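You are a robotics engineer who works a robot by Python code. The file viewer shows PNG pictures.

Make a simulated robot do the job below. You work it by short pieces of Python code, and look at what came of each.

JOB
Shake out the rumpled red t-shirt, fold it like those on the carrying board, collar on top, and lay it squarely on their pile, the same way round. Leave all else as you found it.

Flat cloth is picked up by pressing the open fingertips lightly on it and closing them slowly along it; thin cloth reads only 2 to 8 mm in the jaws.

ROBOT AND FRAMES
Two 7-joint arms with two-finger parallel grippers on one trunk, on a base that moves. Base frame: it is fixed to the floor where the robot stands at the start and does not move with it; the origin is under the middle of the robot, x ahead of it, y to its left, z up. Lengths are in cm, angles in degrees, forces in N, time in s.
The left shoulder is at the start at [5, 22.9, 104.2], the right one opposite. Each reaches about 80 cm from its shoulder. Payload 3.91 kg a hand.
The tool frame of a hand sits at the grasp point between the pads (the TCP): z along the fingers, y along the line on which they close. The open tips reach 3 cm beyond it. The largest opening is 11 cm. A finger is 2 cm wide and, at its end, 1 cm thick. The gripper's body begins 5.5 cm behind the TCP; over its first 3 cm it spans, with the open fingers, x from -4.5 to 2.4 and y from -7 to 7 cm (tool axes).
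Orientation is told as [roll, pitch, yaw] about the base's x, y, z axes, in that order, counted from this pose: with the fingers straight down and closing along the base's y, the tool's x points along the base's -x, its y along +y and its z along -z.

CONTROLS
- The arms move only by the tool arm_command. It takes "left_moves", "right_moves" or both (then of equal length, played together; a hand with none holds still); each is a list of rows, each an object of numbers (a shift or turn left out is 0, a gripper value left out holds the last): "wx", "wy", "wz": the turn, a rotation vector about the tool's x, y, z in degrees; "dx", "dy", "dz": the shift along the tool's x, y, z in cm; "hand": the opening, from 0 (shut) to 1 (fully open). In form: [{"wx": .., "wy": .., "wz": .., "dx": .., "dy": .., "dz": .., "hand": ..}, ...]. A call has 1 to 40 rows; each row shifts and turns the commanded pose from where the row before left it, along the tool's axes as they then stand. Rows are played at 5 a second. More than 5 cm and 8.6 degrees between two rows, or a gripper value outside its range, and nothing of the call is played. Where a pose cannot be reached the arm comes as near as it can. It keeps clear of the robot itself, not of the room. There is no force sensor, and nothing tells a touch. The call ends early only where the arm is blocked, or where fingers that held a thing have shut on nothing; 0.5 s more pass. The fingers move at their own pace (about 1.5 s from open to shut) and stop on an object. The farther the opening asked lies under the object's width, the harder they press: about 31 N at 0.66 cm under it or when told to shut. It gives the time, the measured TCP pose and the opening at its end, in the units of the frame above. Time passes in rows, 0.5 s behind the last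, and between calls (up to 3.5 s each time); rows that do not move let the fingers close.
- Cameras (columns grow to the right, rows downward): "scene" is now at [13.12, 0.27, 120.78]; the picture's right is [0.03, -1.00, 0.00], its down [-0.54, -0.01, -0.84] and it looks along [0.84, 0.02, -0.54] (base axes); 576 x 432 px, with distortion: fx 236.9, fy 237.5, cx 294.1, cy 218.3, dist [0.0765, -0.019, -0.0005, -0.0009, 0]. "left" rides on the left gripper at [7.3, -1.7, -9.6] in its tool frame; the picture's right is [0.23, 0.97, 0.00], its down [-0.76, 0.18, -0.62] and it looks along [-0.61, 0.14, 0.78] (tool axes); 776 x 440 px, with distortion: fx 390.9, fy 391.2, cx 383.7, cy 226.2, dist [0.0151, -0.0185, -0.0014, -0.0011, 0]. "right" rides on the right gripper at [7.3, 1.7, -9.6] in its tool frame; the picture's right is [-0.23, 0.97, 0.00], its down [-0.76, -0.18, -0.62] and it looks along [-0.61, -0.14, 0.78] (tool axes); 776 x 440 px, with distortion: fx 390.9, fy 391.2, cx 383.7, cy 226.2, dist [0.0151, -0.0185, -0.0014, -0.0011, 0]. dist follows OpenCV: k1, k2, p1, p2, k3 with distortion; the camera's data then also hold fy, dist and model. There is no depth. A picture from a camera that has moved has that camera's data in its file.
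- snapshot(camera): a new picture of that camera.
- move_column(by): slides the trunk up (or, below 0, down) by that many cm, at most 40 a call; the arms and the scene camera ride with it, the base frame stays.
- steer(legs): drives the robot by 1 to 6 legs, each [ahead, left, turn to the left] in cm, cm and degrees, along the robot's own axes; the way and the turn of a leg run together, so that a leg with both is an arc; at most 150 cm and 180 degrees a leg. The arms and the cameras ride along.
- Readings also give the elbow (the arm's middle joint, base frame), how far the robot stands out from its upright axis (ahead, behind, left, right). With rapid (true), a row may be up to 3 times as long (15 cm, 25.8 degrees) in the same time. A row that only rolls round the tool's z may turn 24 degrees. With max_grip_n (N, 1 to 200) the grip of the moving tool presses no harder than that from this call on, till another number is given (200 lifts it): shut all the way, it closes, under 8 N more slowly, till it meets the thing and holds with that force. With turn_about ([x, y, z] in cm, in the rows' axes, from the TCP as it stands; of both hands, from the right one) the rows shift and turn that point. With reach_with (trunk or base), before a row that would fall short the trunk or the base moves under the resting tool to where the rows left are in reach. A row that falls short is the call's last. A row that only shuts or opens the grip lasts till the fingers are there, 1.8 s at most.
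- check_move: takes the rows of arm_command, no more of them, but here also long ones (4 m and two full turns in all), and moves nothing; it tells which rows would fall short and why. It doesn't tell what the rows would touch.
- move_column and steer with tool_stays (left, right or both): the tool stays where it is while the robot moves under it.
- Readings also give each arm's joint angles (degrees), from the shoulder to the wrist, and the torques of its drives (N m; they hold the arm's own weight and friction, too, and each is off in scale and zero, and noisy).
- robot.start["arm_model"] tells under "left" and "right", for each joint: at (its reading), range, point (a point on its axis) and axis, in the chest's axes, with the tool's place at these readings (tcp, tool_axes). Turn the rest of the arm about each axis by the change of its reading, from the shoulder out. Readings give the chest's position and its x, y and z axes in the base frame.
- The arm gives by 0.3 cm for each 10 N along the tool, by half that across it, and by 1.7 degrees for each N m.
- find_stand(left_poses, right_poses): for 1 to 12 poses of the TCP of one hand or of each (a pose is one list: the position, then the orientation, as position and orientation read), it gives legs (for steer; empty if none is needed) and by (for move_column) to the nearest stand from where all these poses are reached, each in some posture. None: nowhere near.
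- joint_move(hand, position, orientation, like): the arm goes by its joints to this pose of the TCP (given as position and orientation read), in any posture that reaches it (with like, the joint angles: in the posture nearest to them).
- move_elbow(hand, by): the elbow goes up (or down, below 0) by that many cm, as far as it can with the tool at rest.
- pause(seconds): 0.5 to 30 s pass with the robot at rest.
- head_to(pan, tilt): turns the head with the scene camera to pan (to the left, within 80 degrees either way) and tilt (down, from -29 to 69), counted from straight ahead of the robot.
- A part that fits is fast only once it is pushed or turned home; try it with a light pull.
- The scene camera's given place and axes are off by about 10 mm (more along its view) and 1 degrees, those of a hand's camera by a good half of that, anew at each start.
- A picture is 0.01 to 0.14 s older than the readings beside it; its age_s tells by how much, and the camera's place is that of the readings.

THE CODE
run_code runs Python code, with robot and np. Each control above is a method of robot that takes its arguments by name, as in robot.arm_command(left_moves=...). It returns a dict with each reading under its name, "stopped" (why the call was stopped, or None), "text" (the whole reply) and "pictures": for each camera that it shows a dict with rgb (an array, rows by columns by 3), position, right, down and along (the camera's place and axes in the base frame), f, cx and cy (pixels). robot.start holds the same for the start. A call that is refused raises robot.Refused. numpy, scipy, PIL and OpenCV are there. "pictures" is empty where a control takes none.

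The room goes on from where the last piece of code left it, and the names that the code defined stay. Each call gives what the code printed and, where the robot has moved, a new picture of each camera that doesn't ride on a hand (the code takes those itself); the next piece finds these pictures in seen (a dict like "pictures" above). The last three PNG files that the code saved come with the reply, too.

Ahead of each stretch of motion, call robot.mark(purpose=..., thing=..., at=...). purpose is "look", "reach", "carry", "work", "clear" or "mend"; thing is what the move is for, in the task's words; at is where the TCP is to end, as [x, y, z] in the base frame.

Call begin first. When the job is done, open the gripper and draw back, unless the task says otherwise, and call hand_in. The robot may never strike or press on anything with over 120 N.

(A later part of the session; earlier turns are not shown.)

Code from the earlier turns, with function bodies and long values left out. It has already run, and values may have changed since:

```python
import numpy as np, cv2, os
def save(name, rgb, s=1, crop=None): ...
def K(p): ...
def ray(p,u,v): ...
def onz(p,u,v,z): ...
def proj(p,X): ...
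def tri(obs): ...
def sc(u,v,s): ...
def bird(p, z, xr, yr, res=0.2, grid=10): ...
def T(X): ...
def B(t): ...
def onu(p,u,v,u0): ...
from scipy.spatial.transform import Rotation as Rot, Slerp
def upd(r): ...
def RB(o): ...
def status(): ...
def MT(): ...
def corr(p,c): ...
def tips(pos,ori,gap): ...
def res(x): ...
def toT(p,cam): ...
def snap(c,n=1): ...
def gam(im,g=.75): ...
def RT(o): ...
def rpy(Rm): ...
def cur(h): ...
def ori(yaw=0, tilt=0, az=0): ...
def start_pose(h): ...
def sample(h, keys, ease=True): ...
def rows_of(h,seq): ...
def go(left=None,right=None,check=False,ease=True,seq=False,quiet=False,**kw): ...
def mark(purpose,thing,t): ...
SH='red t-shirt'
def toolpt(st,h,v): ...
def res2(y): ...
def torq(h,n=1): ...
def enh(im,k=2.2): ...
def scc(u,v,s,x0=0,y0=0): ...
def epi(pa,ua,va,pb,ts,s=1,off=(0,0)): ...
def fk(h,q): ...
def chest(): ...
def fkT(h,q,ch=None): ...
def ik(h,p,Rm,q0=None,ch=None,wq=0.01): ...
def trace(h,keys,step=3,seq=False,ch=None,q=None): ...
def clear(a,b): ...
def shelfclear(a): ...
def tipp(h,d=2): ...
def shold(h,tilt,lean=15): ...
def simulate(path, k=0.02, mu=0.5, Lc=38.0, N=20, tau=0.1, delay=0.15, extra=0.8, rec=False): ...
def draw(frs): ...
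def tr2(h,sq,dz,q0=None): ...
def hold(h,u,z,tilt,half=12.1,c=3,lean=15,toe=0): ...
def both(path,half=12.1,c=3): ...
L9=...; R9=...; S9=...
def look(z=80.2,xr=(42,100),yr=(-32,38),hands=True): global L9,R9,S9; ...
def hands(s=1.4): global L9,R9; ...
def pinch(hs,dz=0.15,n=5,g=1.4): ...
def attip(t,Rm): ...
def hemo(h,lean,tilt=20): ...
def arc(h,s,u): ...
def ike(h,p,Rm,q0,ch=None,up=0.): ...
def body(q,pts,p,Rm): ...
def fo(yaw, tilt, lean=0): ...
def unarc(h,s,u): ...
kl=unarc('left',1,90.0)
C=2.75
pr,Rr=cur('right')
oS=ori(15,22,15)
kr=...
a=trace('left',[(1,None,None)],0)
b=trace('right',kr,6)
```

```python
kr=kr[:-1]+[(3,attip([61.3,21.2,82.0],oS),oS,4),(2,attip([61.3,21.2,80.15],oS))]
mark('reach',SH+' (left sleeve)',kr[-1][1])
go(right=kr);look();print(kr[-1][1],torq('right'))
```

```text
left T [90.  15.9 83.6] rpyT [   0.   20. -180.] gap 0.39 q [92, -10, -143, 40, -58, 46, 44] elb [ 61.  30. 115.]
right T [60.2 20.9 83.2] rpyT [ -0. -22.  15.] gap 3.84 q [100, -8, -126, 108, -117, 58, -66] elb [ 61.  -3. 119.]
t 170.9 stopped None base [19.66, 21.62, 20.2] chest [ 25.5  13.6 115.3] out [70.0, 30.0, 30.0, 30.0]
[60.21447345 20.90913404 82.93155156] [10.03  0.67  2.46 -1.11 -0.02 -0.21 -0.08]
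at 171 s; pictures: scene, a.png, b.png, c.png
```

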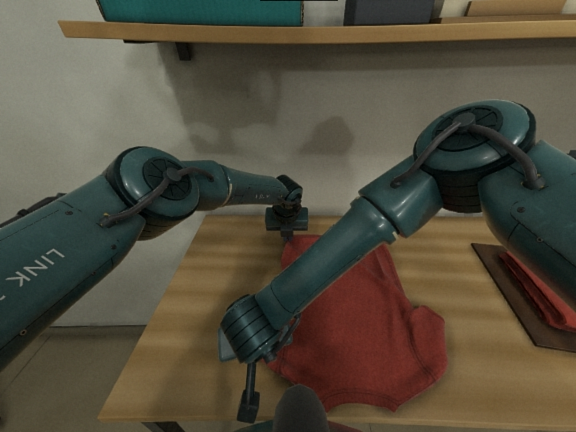

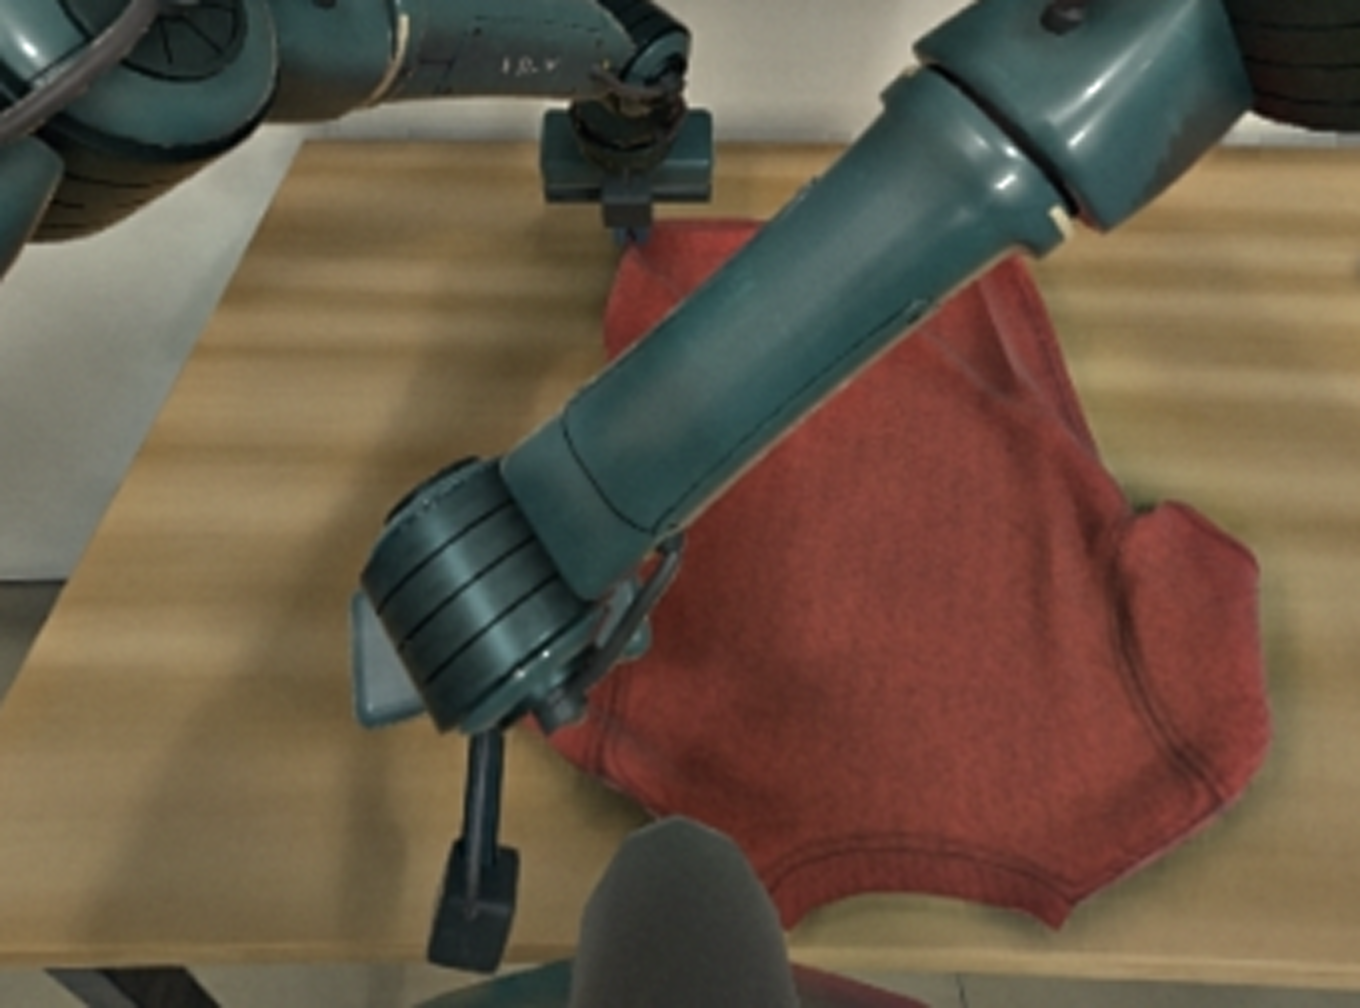

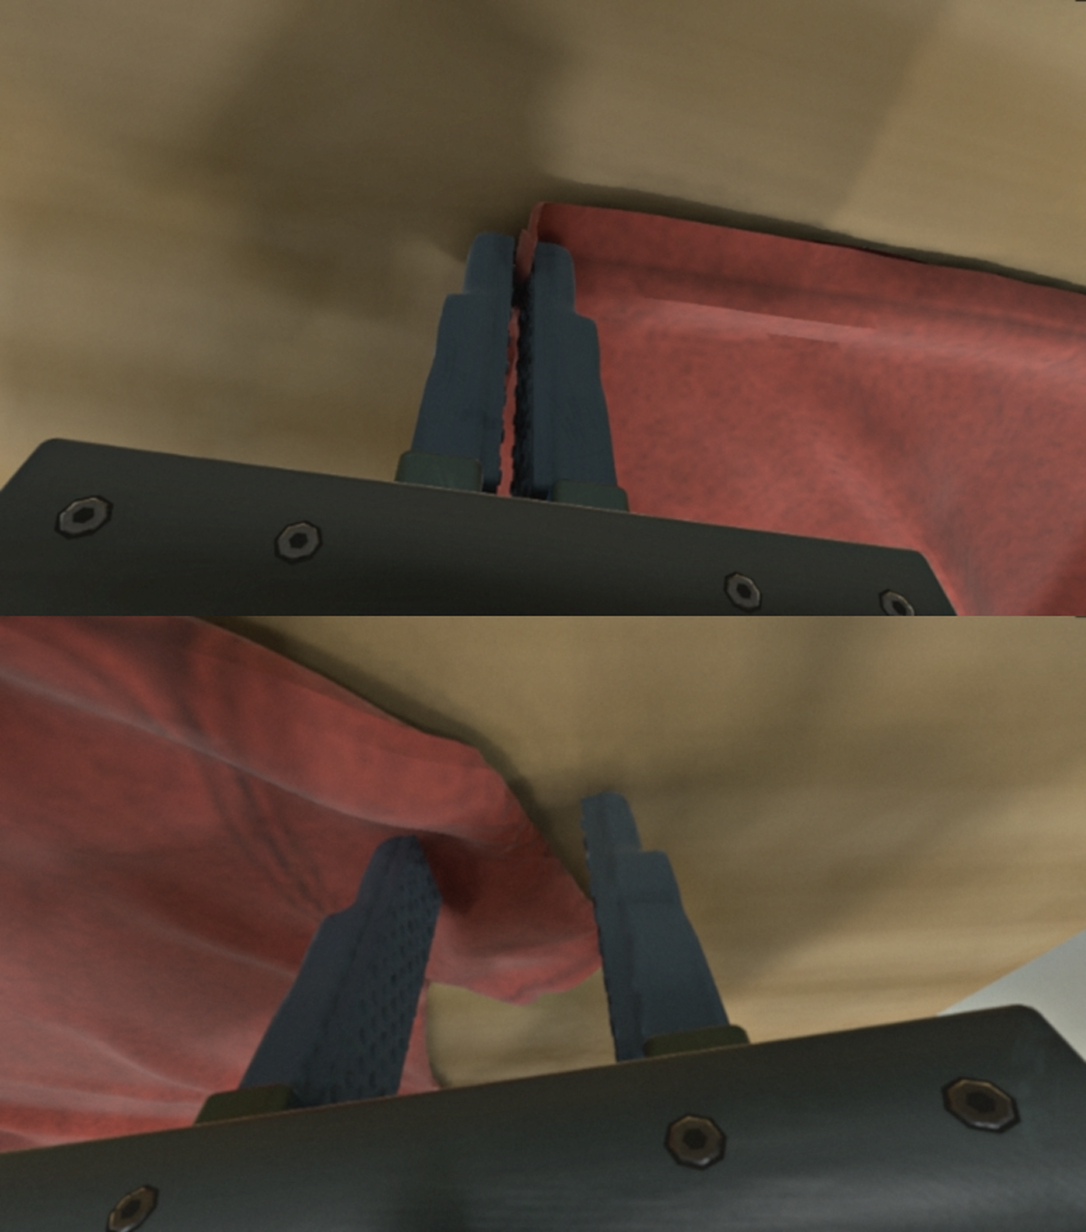

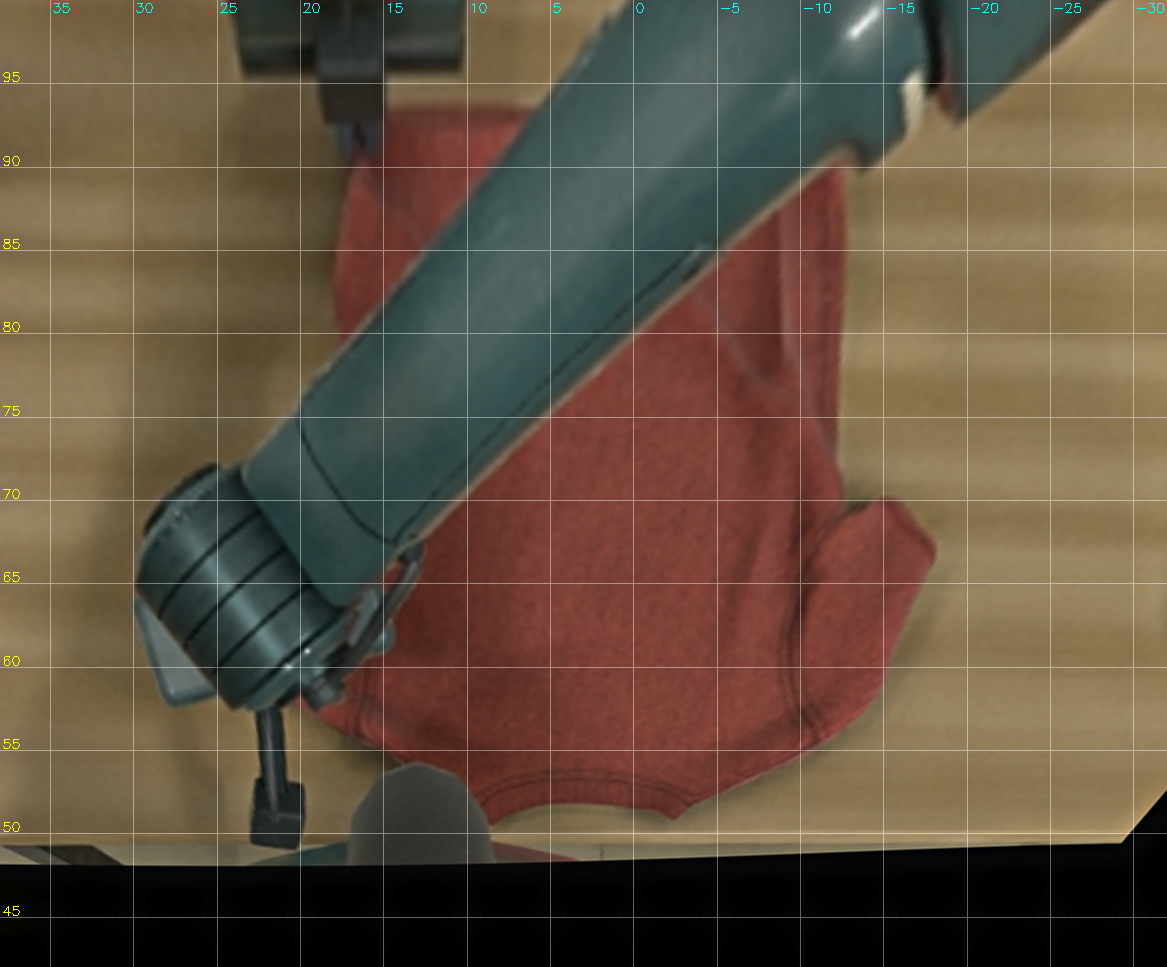

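```python
pr,Rr=cur('right')
go(right=[(5,pr+[.3,-1.2,-.15],None,1.4),(1,None,None,0)],ease=False)
def tip(h): p,Rm=cur(h);return p+3*Rm[:,2]
print(tip('left'),tip('right'))
def fo2(yaw,tilt,lean):
    return Rot.from_euler('x',lean,degrees=True).as_matrix()@ori(yaw,tilt,yaw if abs(yaw)<90 else yaw-180*np.sign(yaw))
# (rows, hem w, hem z, sleeve w, sleeve z, f)
tab=[(2,15.5,82.4,19,83.8,.15),(3,13.6,84.2,15.6,87.4,.35),(3,10.9,84.9,10.5,88.3,.55),(3,8.7,83.9,6.4,86,.8),(2,8.0,82.3,4.9,83.4,.95),(1,8.0,81.8,4.8,82.4,1)]
kl=[];kr=[]
for n,hw,hz,sw,sz,f in tab:
    oL=fo2(180,20+10*f,0);oR=fo2(15-25*f,22,25*f)
    kl.append((n,attip([91.1,hw,hz],oL),oL));kr.append((n,attip([61.5-.5*f,sw,sz],oR),oR))
print(kr[-1][2][:,2])
a=trace('left',kl,7);b=trace('right',kr,7);print(clear(a,b))
r=go(left=kl,right=kr,check=True);hands()
```

```text
left T [90.  15.9 83.6] rpyT [   0.   20. -180.] gap 0.39 q [92, -10, -143, 40, -58, 46, 44] elb [ 61.  30. 115.]
right T [60.5 19.7 83.2] rpyT [  0. -22.  15.] gap 0.45 q [100, -6, -126, 110, -119, 58, -66] elb [ 61.  -4. 120.]
t 177.0 stopped None base [19.66, 21.62, 20.2] chest [ 25.5  13.7 115.2] out [70.0, 30.0, 30.0, 30.0]
[91.03003382 15.90259264 80.79386638] [61.61123158 20.01569835 80.4563619 ]
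[ 0.36891548  0.33288973 -0.86780516]
left 6 [98, -14, -145, 44, -61, 44, 53] e0.0 elb [ 60.  28. 118.] wr [ 82.  12. 105.]
left 13 [91, -20, -146, 37, -70, 42, 61] e0.0 elb [ 59.  25. 114.] wr [ 80.   8. 101.]
right 6 [109, 18, -123, 131, -124, 57, -55] e0.0 elb [ 59. -17. 124.] wr [ 53.   8. 108.]
right 13 [97, 41, -131, 135, -148, 49, -47] e0.0 elb [ 55. -28. 117.] wr [ 53.  -3. 101.]
[9, 9, 9, 10, 10, 10, 10, 11, 11, 11, 12, 12, 13, 13]
14 {'left_moves': (np.float64(1.0), np.float64(1.0)), 'right_moves': (np.float64(2.2), np.float64(2.9))} every row is in reach
at 177 s; pictures: scene, b.png
```

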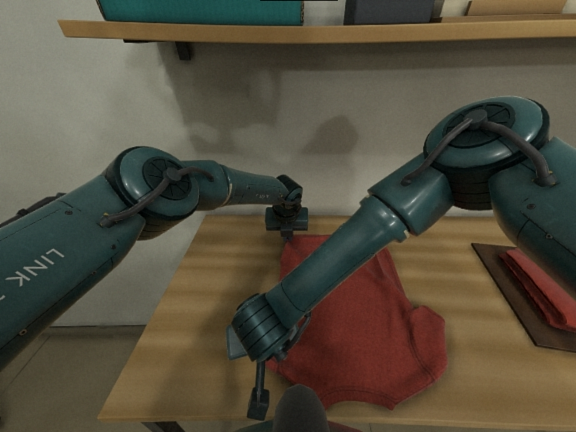

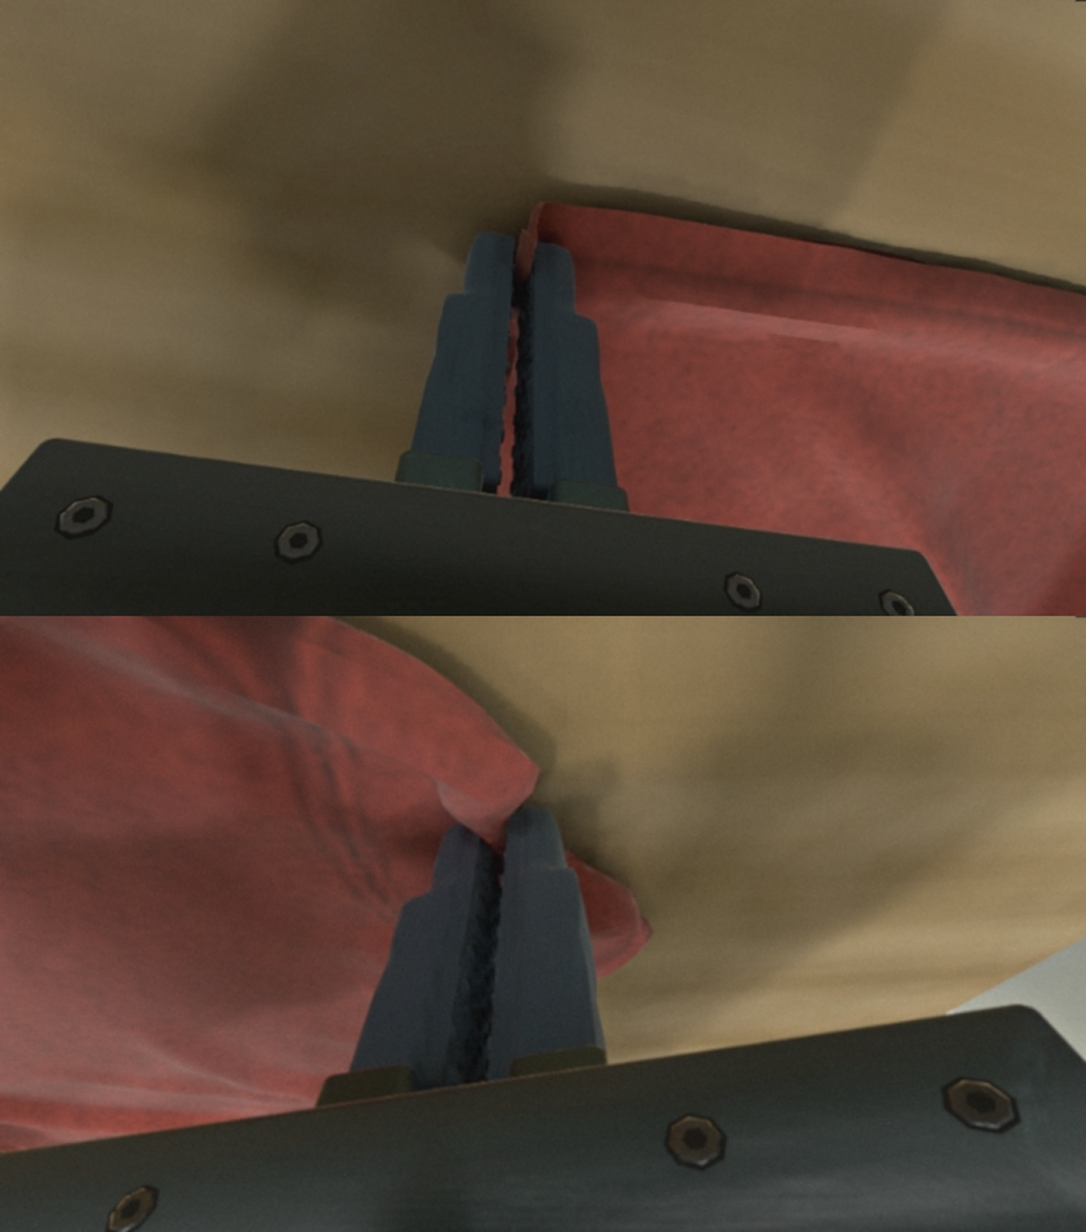

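```python
mark('work',SH+' (fold the left side in)',kr[-1][1])
go(left=kl[:5],right=kr[:5])
def look(z=80.4,xr=(44,100),yr=(-25,32)):
    global S9,R9,L9
    S9=snap('scene',5);c=proj(S9,[72,2.75,80])[0].astype(int)
    x0=int(np.clip(c[0]-130,0,576-260));save('a.png',enh(S9['rgb'],1.5),4.5,(x0,200,x0+260,432))
    R9=snap('right',2);L9=snap('left',2);save('b.png',np.vstack([enh(L9['rgb'],1.3),enh(R9['rgb'],1.3)]),1.4)
    save('c.png',enh(bird(S9,z,xr,yr,0.06,5),1.5))
look()
```

```text
left T [89.6  8.  84.9] rpyT [   0.   30. -180.] gap 0.39 q [87, -15, -127, 37, -91, 49, 63] elb [ 60.  27. 112.]
right T [60.   3.8 85.6] rpyT [ 24. -16. -17.] gap 0.39 q [92, 44, -125, 136, -144, 53, -55] elb [ 54. -29. 115.]
t 180.1 stopped None base [19.66, 21.62, 20.2] chest [ 25.6  13.7 115.3] out [67.0, 30.0, 30.0, 50.0]
at 180 s; pictures: scene, a.png, b.png, c.png
```

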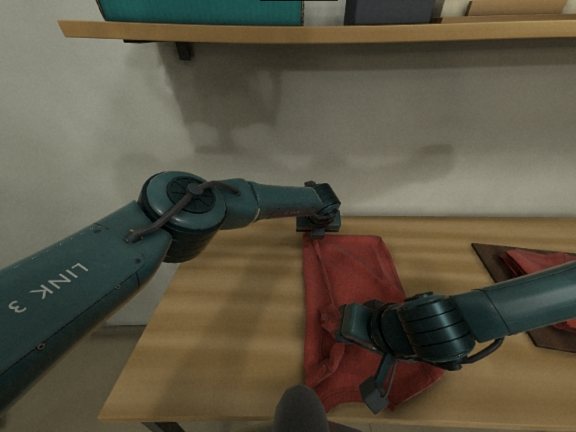

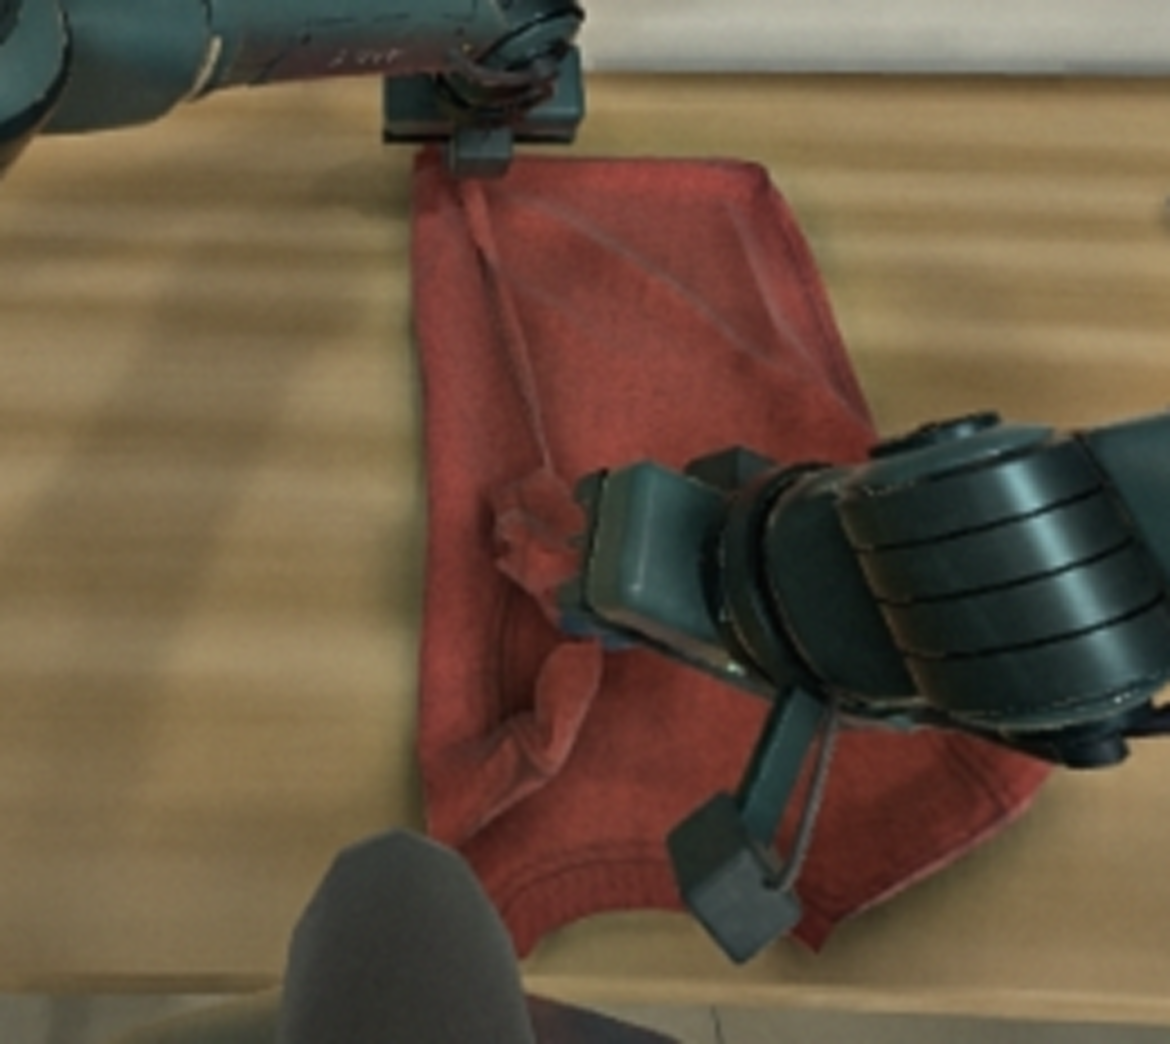

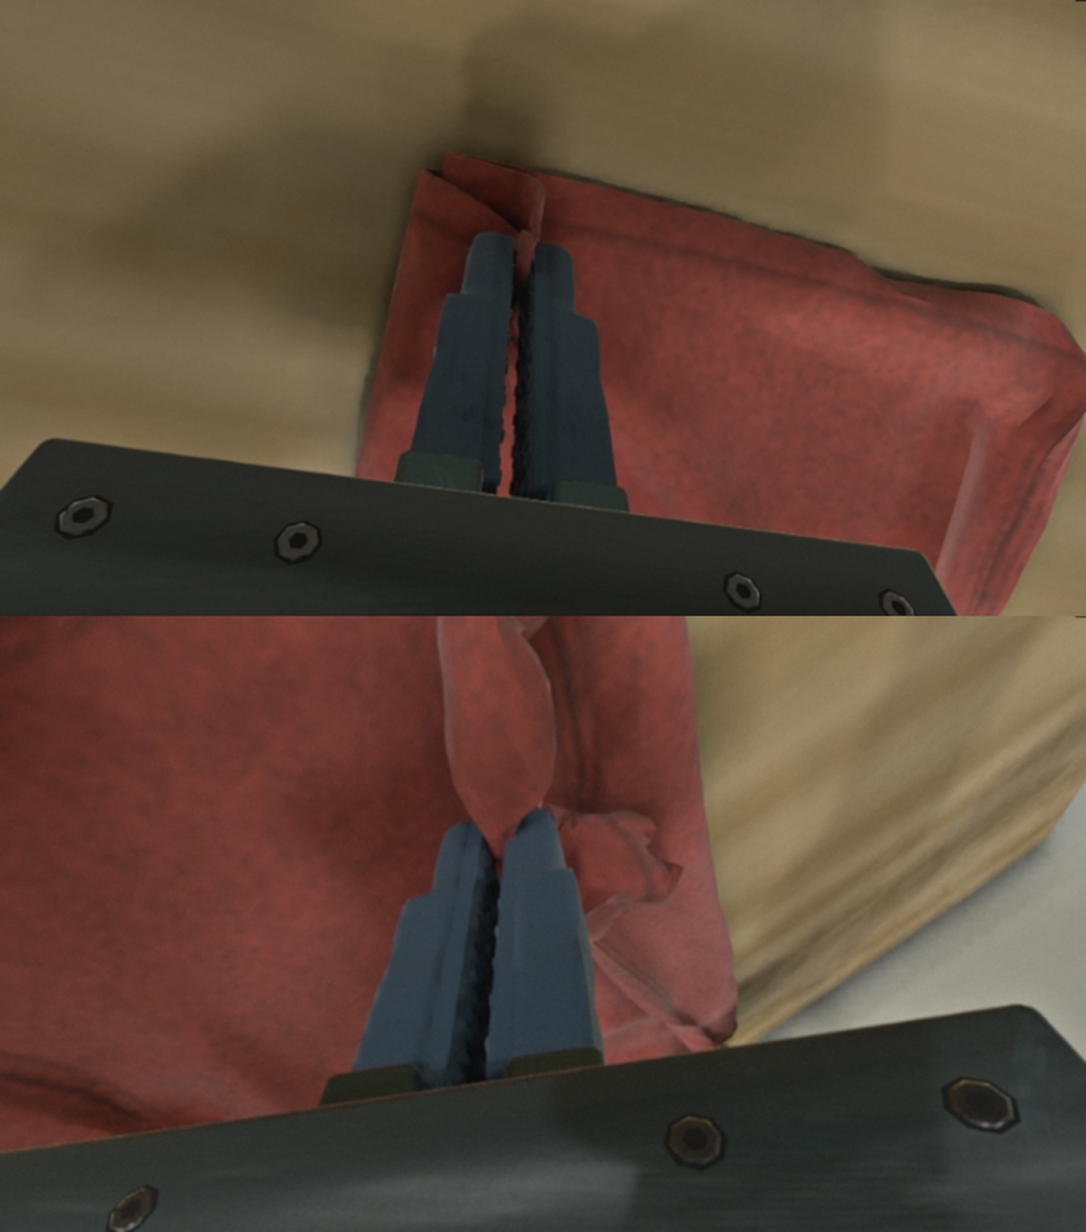

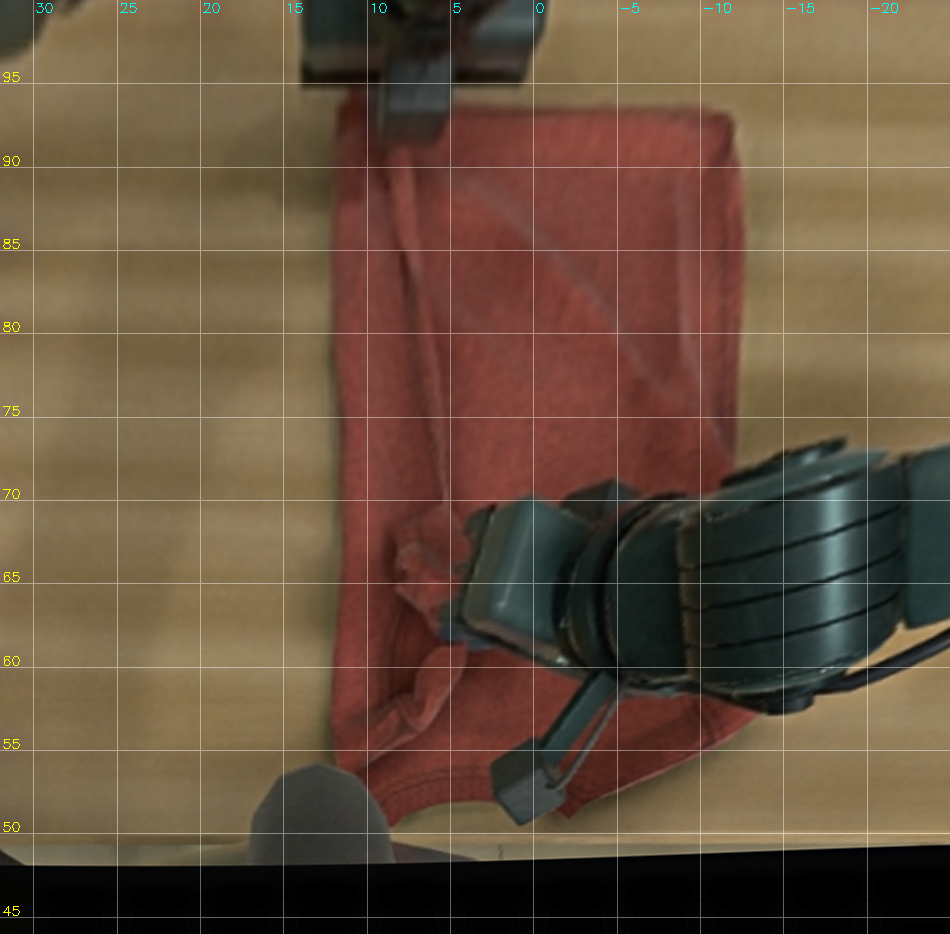

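```python
oR=fo2(-32,8,46);oL=fo2(180,30,0)
kr=[(4,attip([61.3,4.3,83.6],oR),oR),(2,attip([61.3,4.2,82.9],oR))]
kl=[(4,attip([91.1,7.9,81.8],oL),oL),(2,None)]
print([ (kr[-1][1]+oR@np.array([xx,yy,-5.5])).round(1) for xx in(-4.5,2.4) for yy in(-7,7)])
b=trace('right',kr,3)
r=go(left=kl,right=kr,check=True)
if 'every row is in reach' in r['text']:
    mark('work',SH+' (fold the left side in)',kr[-1][1])
    go(left=kl,right=kr);look()
```

```text
[array([60.4, -7.6, 83.7]), array([67.8,  0.6, 92.2]), array([54.6, -4.4, 85.6]), array([62. ,  3.8, 94.1])]
right 2 [96, 54, -129, 128, -116, 24, -68] e0.0 elb [ 50. -33. 116.] wr [ 58.  -8. 101.]
right 5 [93, 57, -129, 124, -95, 18, -86] e0.0 elb [ 49. -34. 115.] wr [ 59. -10.  99.]
6 {'left_moves': (np.float64(0.2), np.float64(0.1)), 'right_moves': (np.float64(0.6), np.float64(9.4))} every row is in reach
Traceback (most recent call last):
  File "code69", line 9, in <module>
    go(left=kl,right=kr);look()
    ~~^^^^^^^^^^^^^^^^^^
  File "code10", line 44, in go
    r=upd(robot.arm_command(**a,**kw))
          ~~~~~~~~~~~~~~~~~^^^^^^^^^^
Refused: row 1 steps farther than a row can; nothing moved
at 180 s; pictures: scene
```

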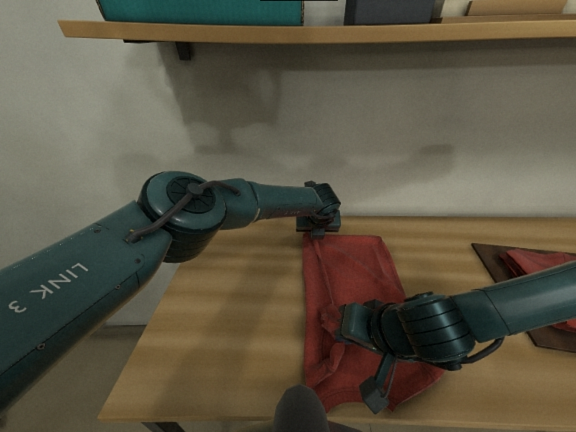

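```python
kr=[(5,attip([61.3,4.3,83.6],oR),oR),(2,attip([61.3,4.2,83.0],oR))]
kl=[(5,attip([91.1,7.9,81.8],oL),oL),(2,None)]
go(left=kl,right=kr);look()
```

```text
left T [89.6  7.9 84.4] rpyT [   0.   30. -180.] gap 0.39 q [83, -14, -120, 36, -98, 51, 62] elb [ 60.  27. 111.]
right T [60.9  2.3 85.2] rpyT [ 40.  16. -29.] gap 0.39 q [89, 58, -125, 124, -96, 20, -86] elb [ 49. -34. 114.]
t 181.9 stopped None base [19.66, 21.62, 20.2] chest [ 25.6  13.7 115.5] out [67.0, 30.0, 30.0, 55.0]
at 188 s; pictures: scene, a.png, b.png, c.png
```

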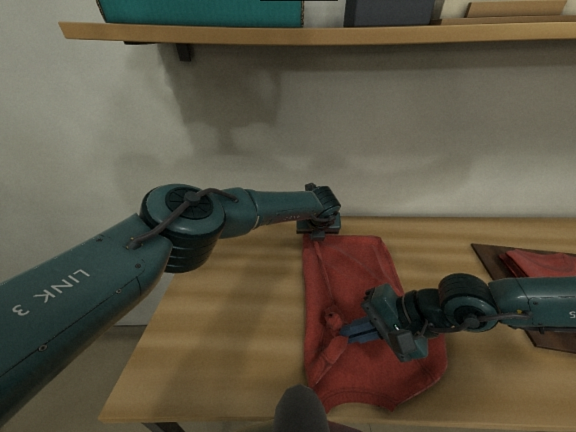

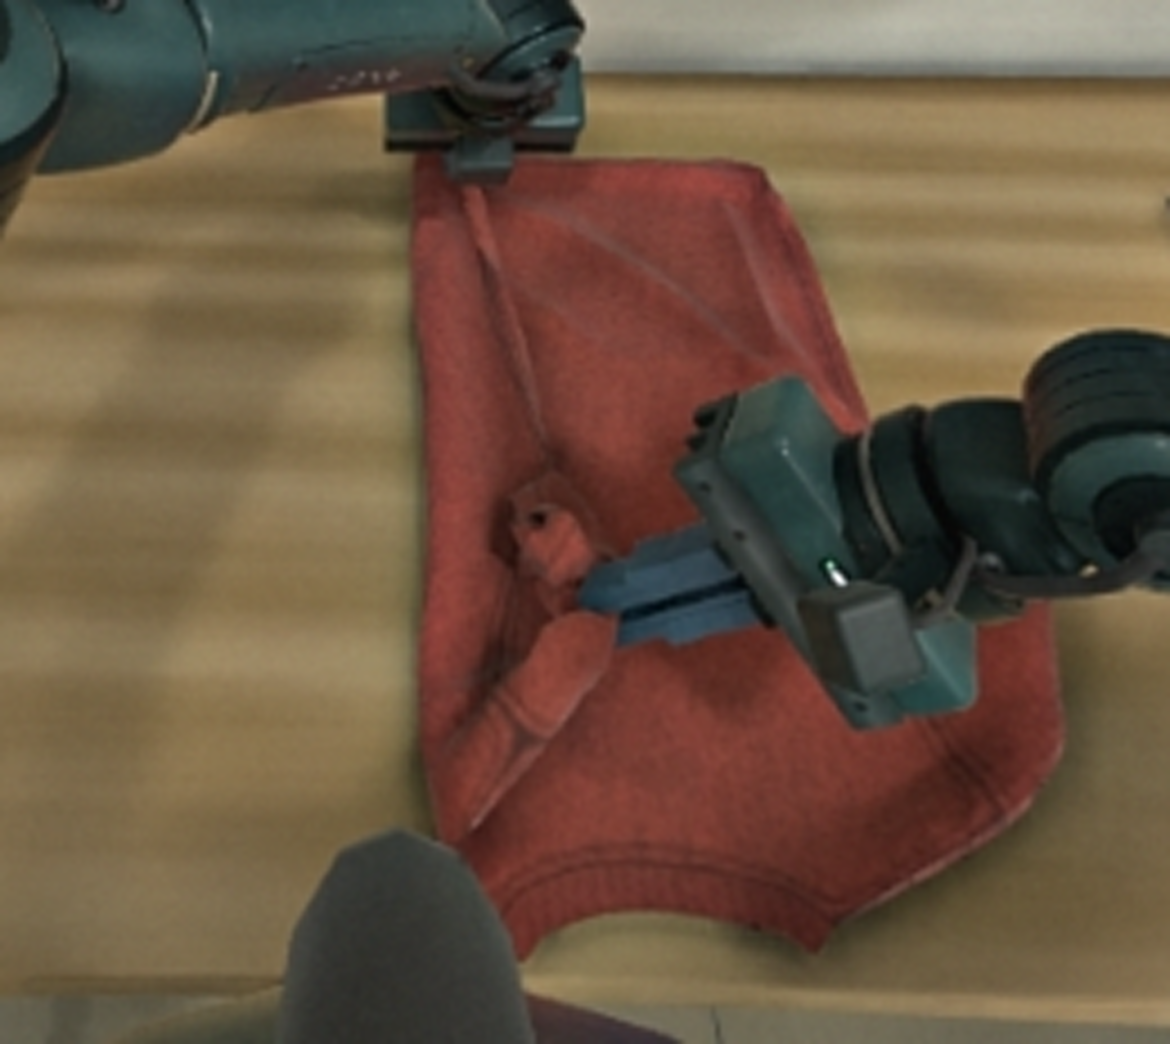

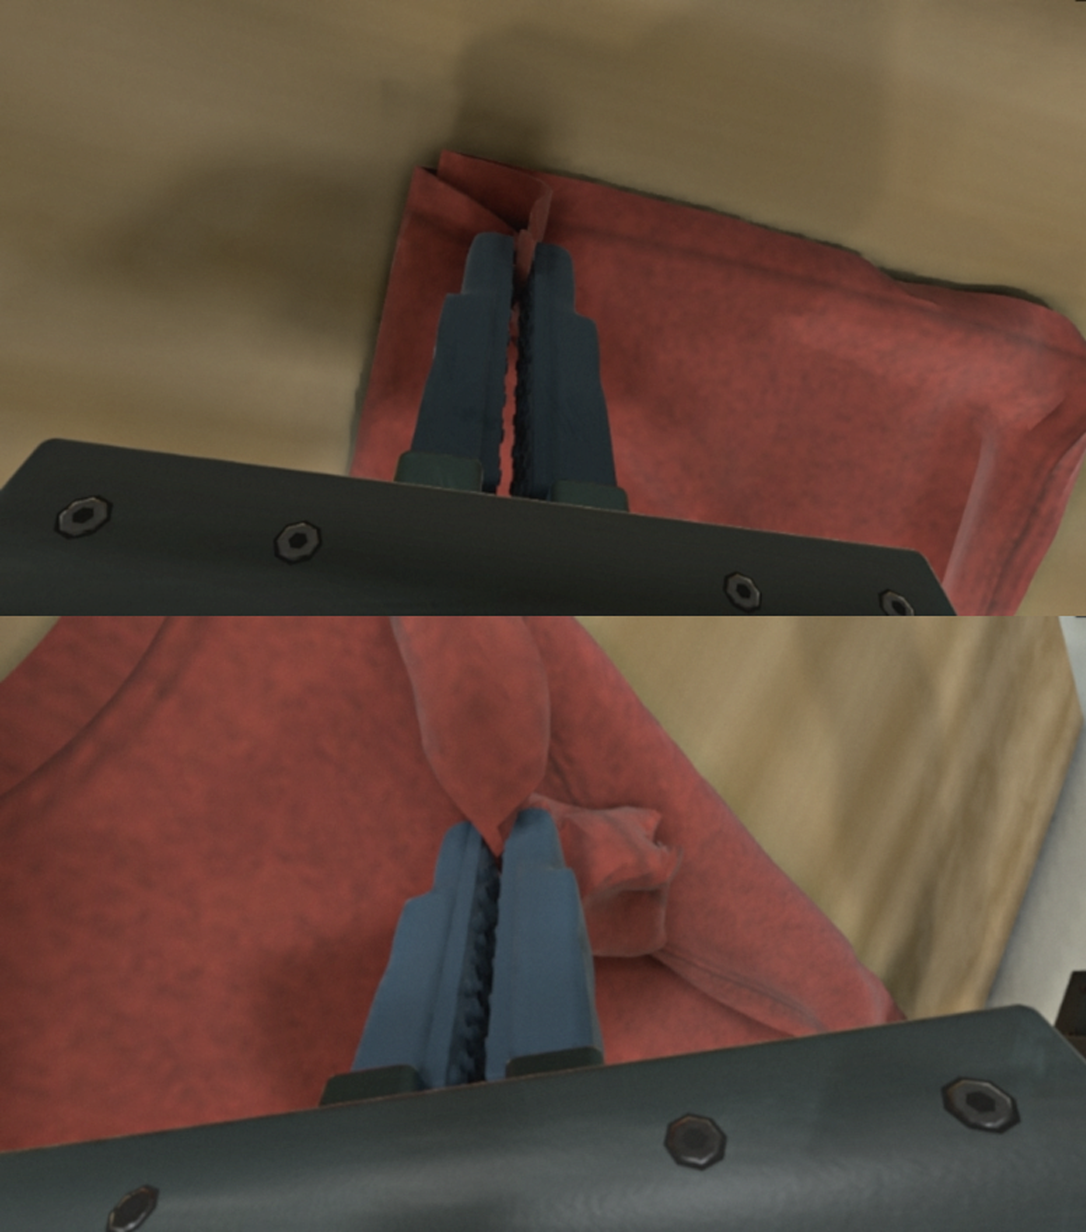

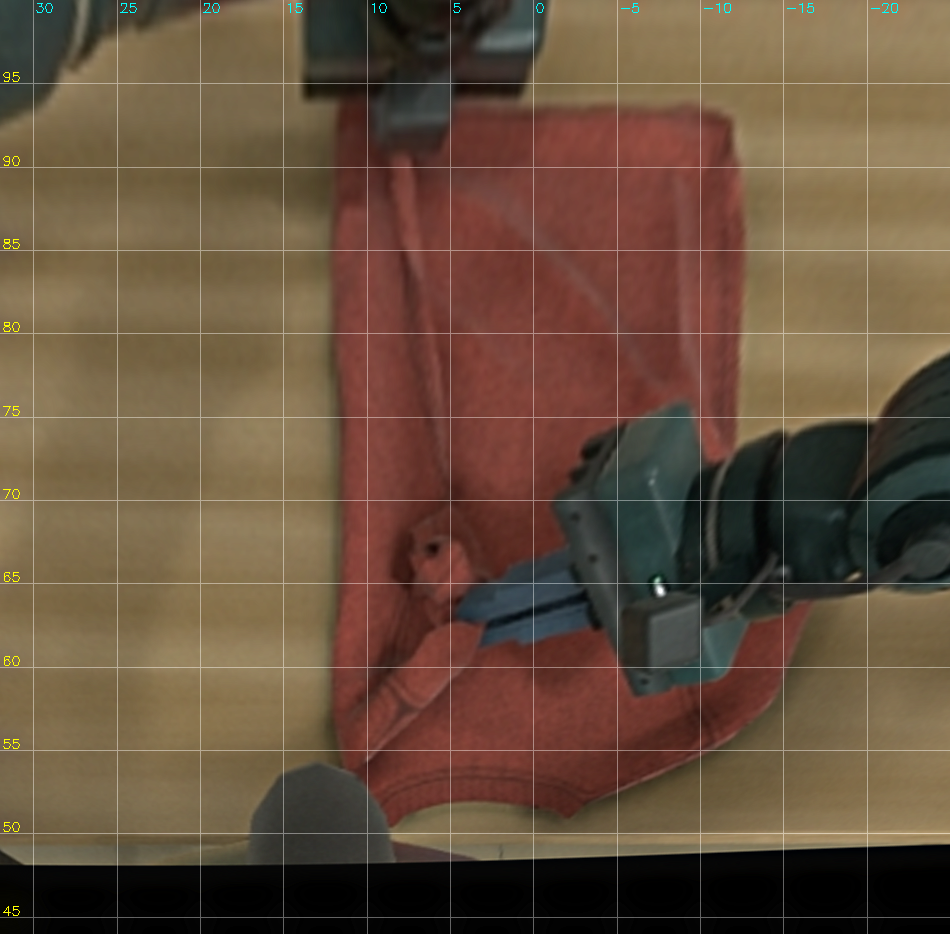

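```python
pr,Rr=cur('right');pl,Rl=cur('left')
oL2=fo2(180,33,0)
kr=[(3,pr+[0,-.3,0],None,2.4),(3,pr+[0,-4.5,1.2],None,3),(5,[63,-12,93],fo2(-45,10,20),4)]
kl=[(3,pl+[0,-1.0,-.1],None,2.3),(3,attip([90,4.6,81.9],oL2),oL2),(5,[84,6,92],fo2(170,22,0),4)]
r=go(left=kl,right=kr,check=True)
if 'every row is in reach' in r['text']:
    mark('clear',SH,[63,-12,93])
    go(left=kl,right=kr);look()
```

```text
11 {'left_moves': (np.float64(2.5), np.float64(3.0)), 'right_moves': (np.float64(3.2), np.float64(6.1))} every row is in reach
left T [84.   6.1 91.9] rpyT [  0.  22. 170.] gap 3.96 q [95, -6, -112, 59, -94, 61, 58] elb [ 61.  32. 117.]
right T [ 63. -12.  93.] rpyT [ 14.   4. -46.] gap 3.96 q [107, 73, -117, 127, -90, 64, -82] elb [ 41. -38. 117.]
t 190.7 stopped None base [19.66, 21.62, 20.2] chest [ 25.6  13.7 115.3] out [64.0, 30.0, 30.0, 59.0]
at 191 s; pictures: scene, a.png, b.png, c.png
```

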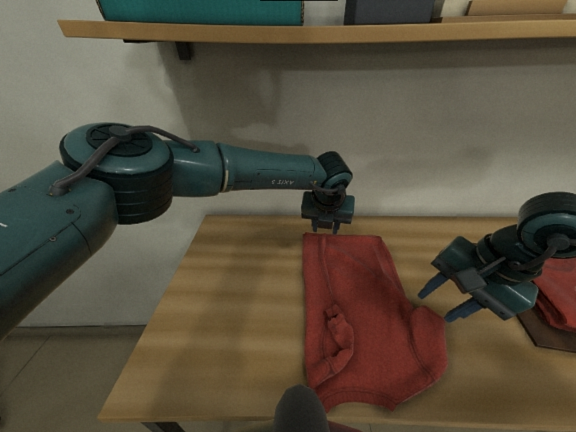

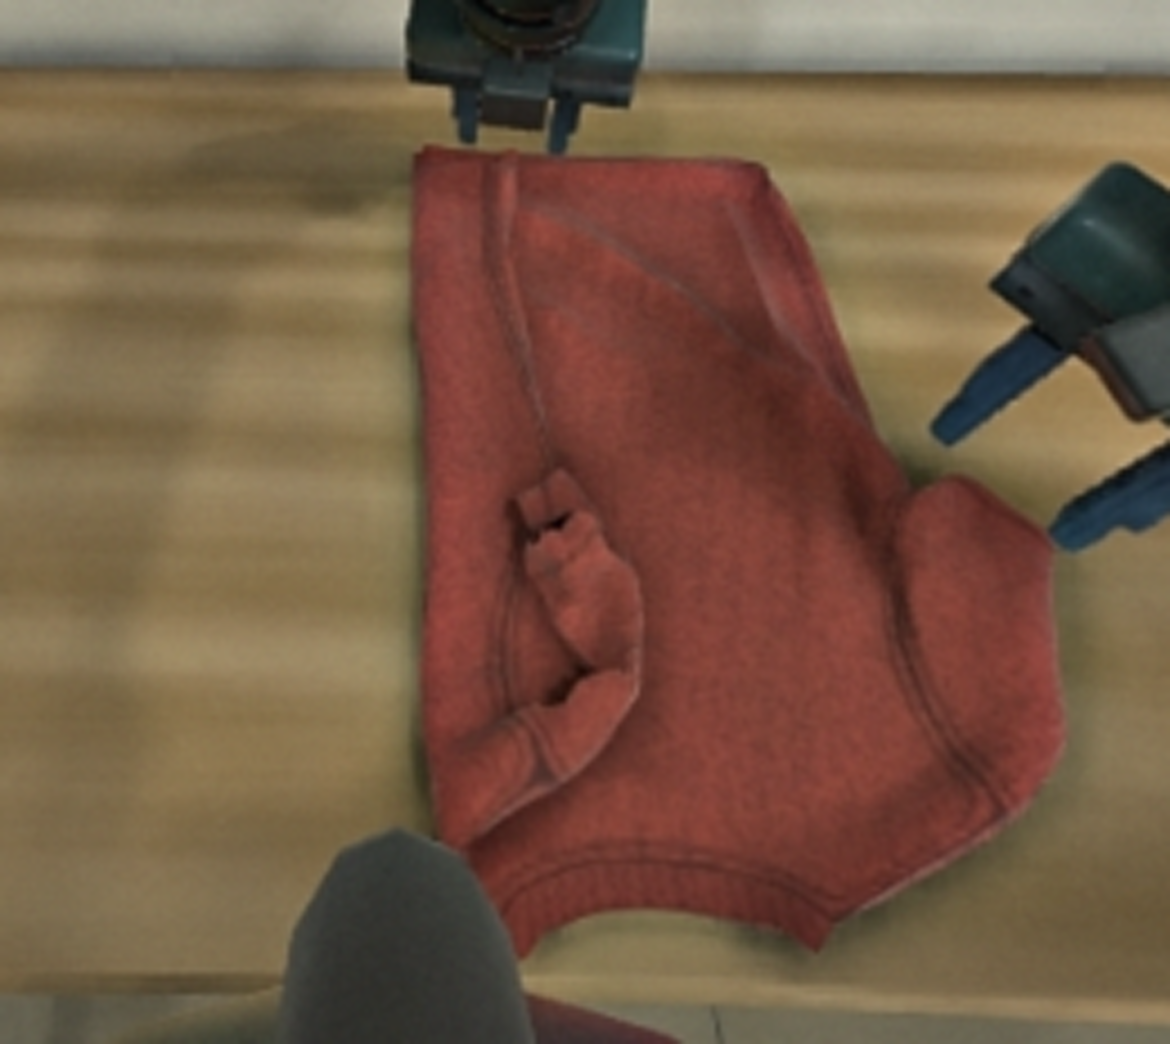

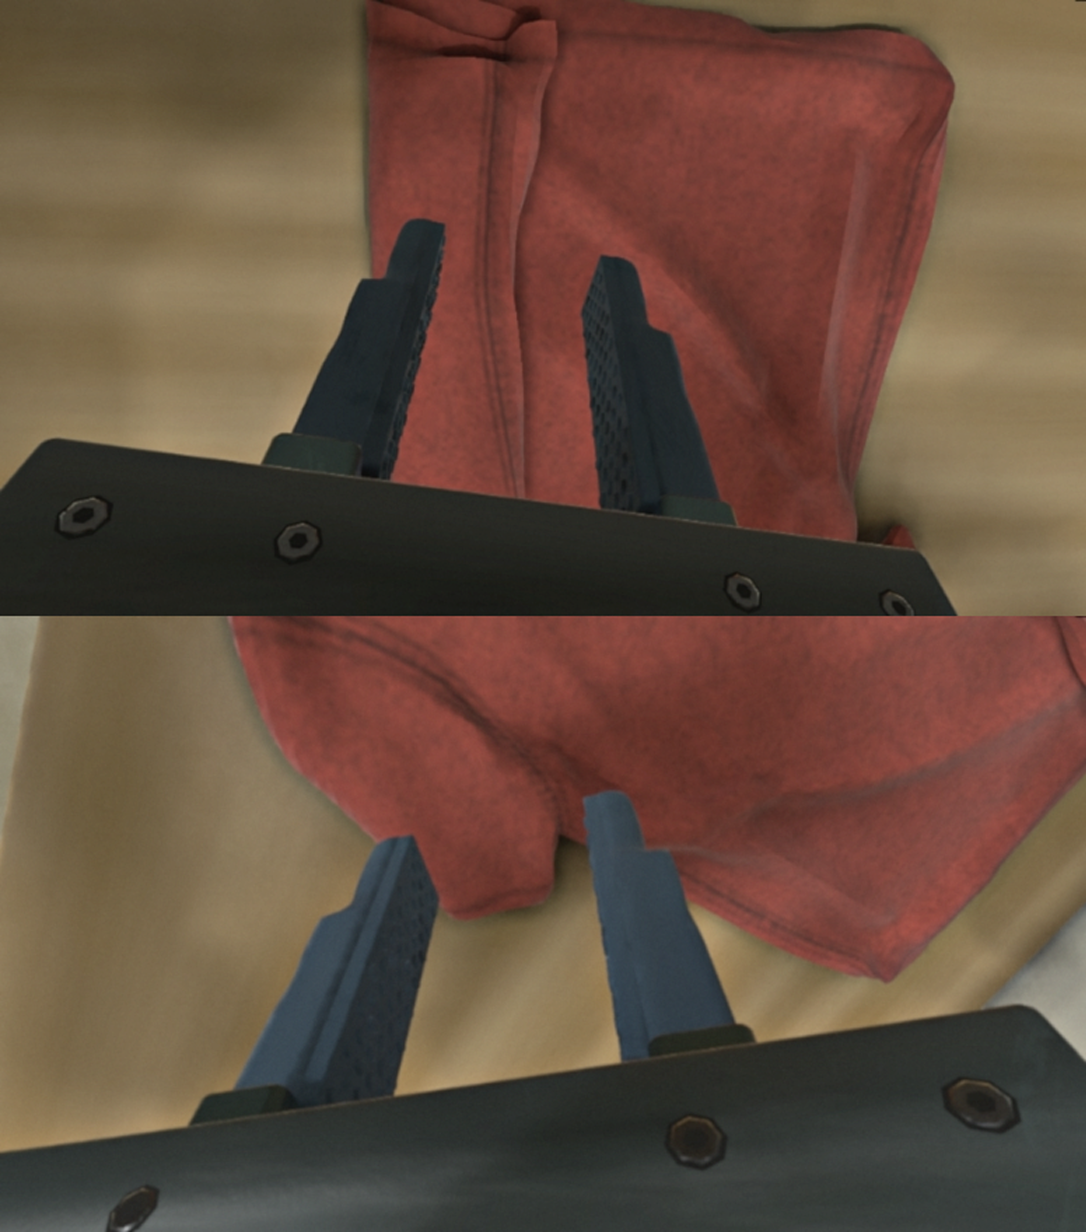

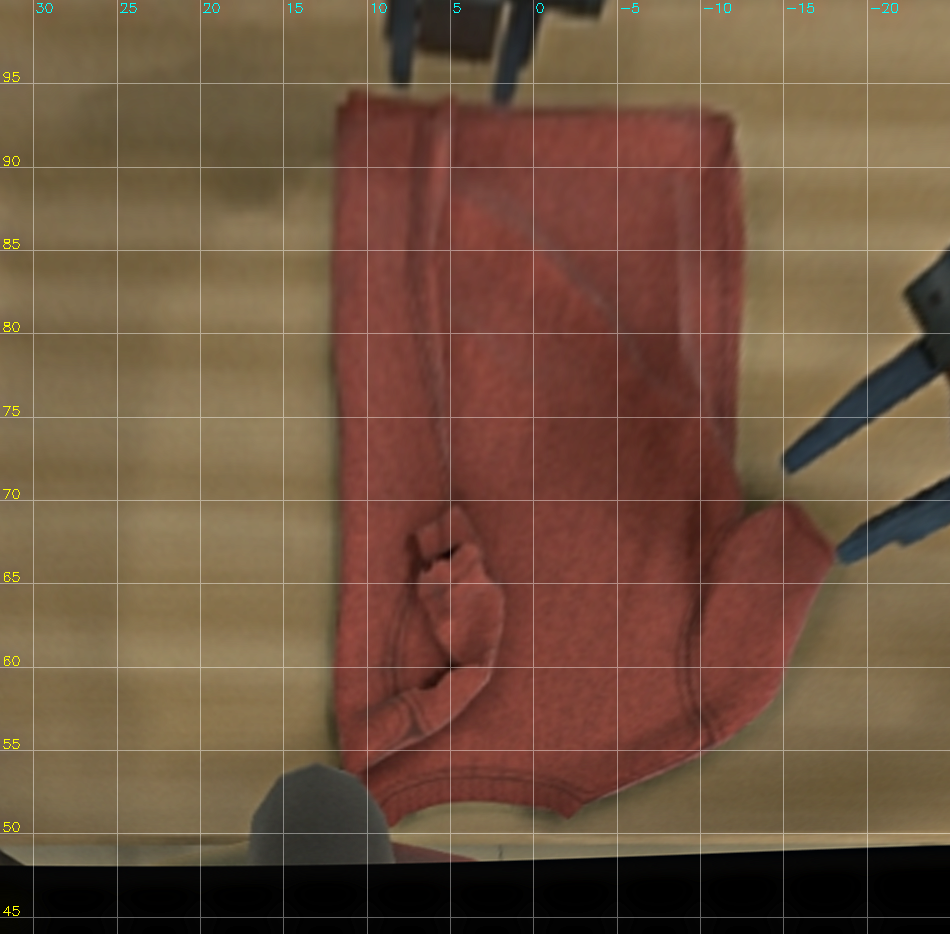

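```python
mark('reach',SH+' (right side)',[63,-34,93])
upd(robot.steer(legs=[[-0.2,-22.2,-0.4]]));status()
oH=ori(-4,20,0);oW=ori(170,10,-10)
kl=[(10,attip([66,8,90],oW),oW,0)]
kr=[(10,attip([89,-12.5,86],oH),oH,4)]
a=trace('left',kl,5);b=trace('right',kr,5);print(clear(a,b))
r=go(left=kl,right=kr,check=True)
```

```text
left T [ 83.8 -16.6  91.9] rpyT [  0.  22. 169.] gap 3.96 q [95, -6, -112, 59, -94, 61, 58] elb [ 61.   9. 117.]
right T [ 62.7 -34.5  92.9] rpyT [ 14.   4. -46.] gap 3.96 q [107, 73, -117, 127, -90, 64, -82] elb [ 41. -61. 118.]
t 193.1 stopped None base [26.87, 0.6, 19.6] chest [ 25.5  -8.5 115.3] out [64.0, 30.0, 30.0, 59.0]
left 4 [103, 20, -115, 98, -96, 62, 70] e0.0 elb [ 60.  23. 121.] wr [ 69.  -3. 111.]
left 9 [111, 45, -121, 123, -96, 65, 68] e0.0 elb [ 53.  35. 122.] wr [ 62.   9. 112.]
right 4 [100, 38, -114, 101, -95, 61, -90] e0.0 elb [ 56. -49. 119.] wr [ 71. -25. 109.]
right 9 [92, 6, -112, 59, -94, 60, -119] e0.0 elb [ 61. -33. 115.] wr [ 81. -13. 107.]
[11, 9, 7, 6, 7, 7, 9, 11, 14, 15]
10 {'left_moves': (np.float64(4.0), np.float64(1.2)), 'right_moves': (np.float64(4.3), np.float64(4.8))} every row is in reach
at 193 s; pictures: scene
```

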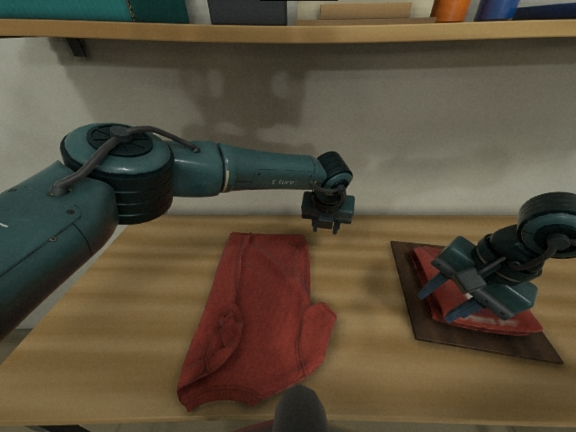

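```python
mark('reach',SH+' (right hem corner)',kr[-1][1])
go(left=kl,right=kr);look()
save('c.png',np.hstack([enh(bird(S9,80.4,(48,98),(-22,16),0.06,5),1.5),enh(bird(R9,80.4,(48,98),(-22,16),0.06,5),1.5)]))
```

```text
left T [65.5  8.1 93. ] rpyT [  0.  10. 170.] gap 0.0 q [111, 45, -121, 123, -96, 64, 68] elb [ 53.  35. 122.]
right T [ 88.  -12.5  88.8] rpyT [  1. -20.  -4.] gap 3.96 q [91, 7, -111, 58, -95, 61, -120] elb [ 61. -33. 115.]
t 196.4 stopped None base [26.63, 0.35, 19.5] chest [ 25.5  -8.4 115.3] out [65.0, 30.0, 51.0, 32.0]
at 196 s; pictures: scene, a.png, b.png, c.png
```

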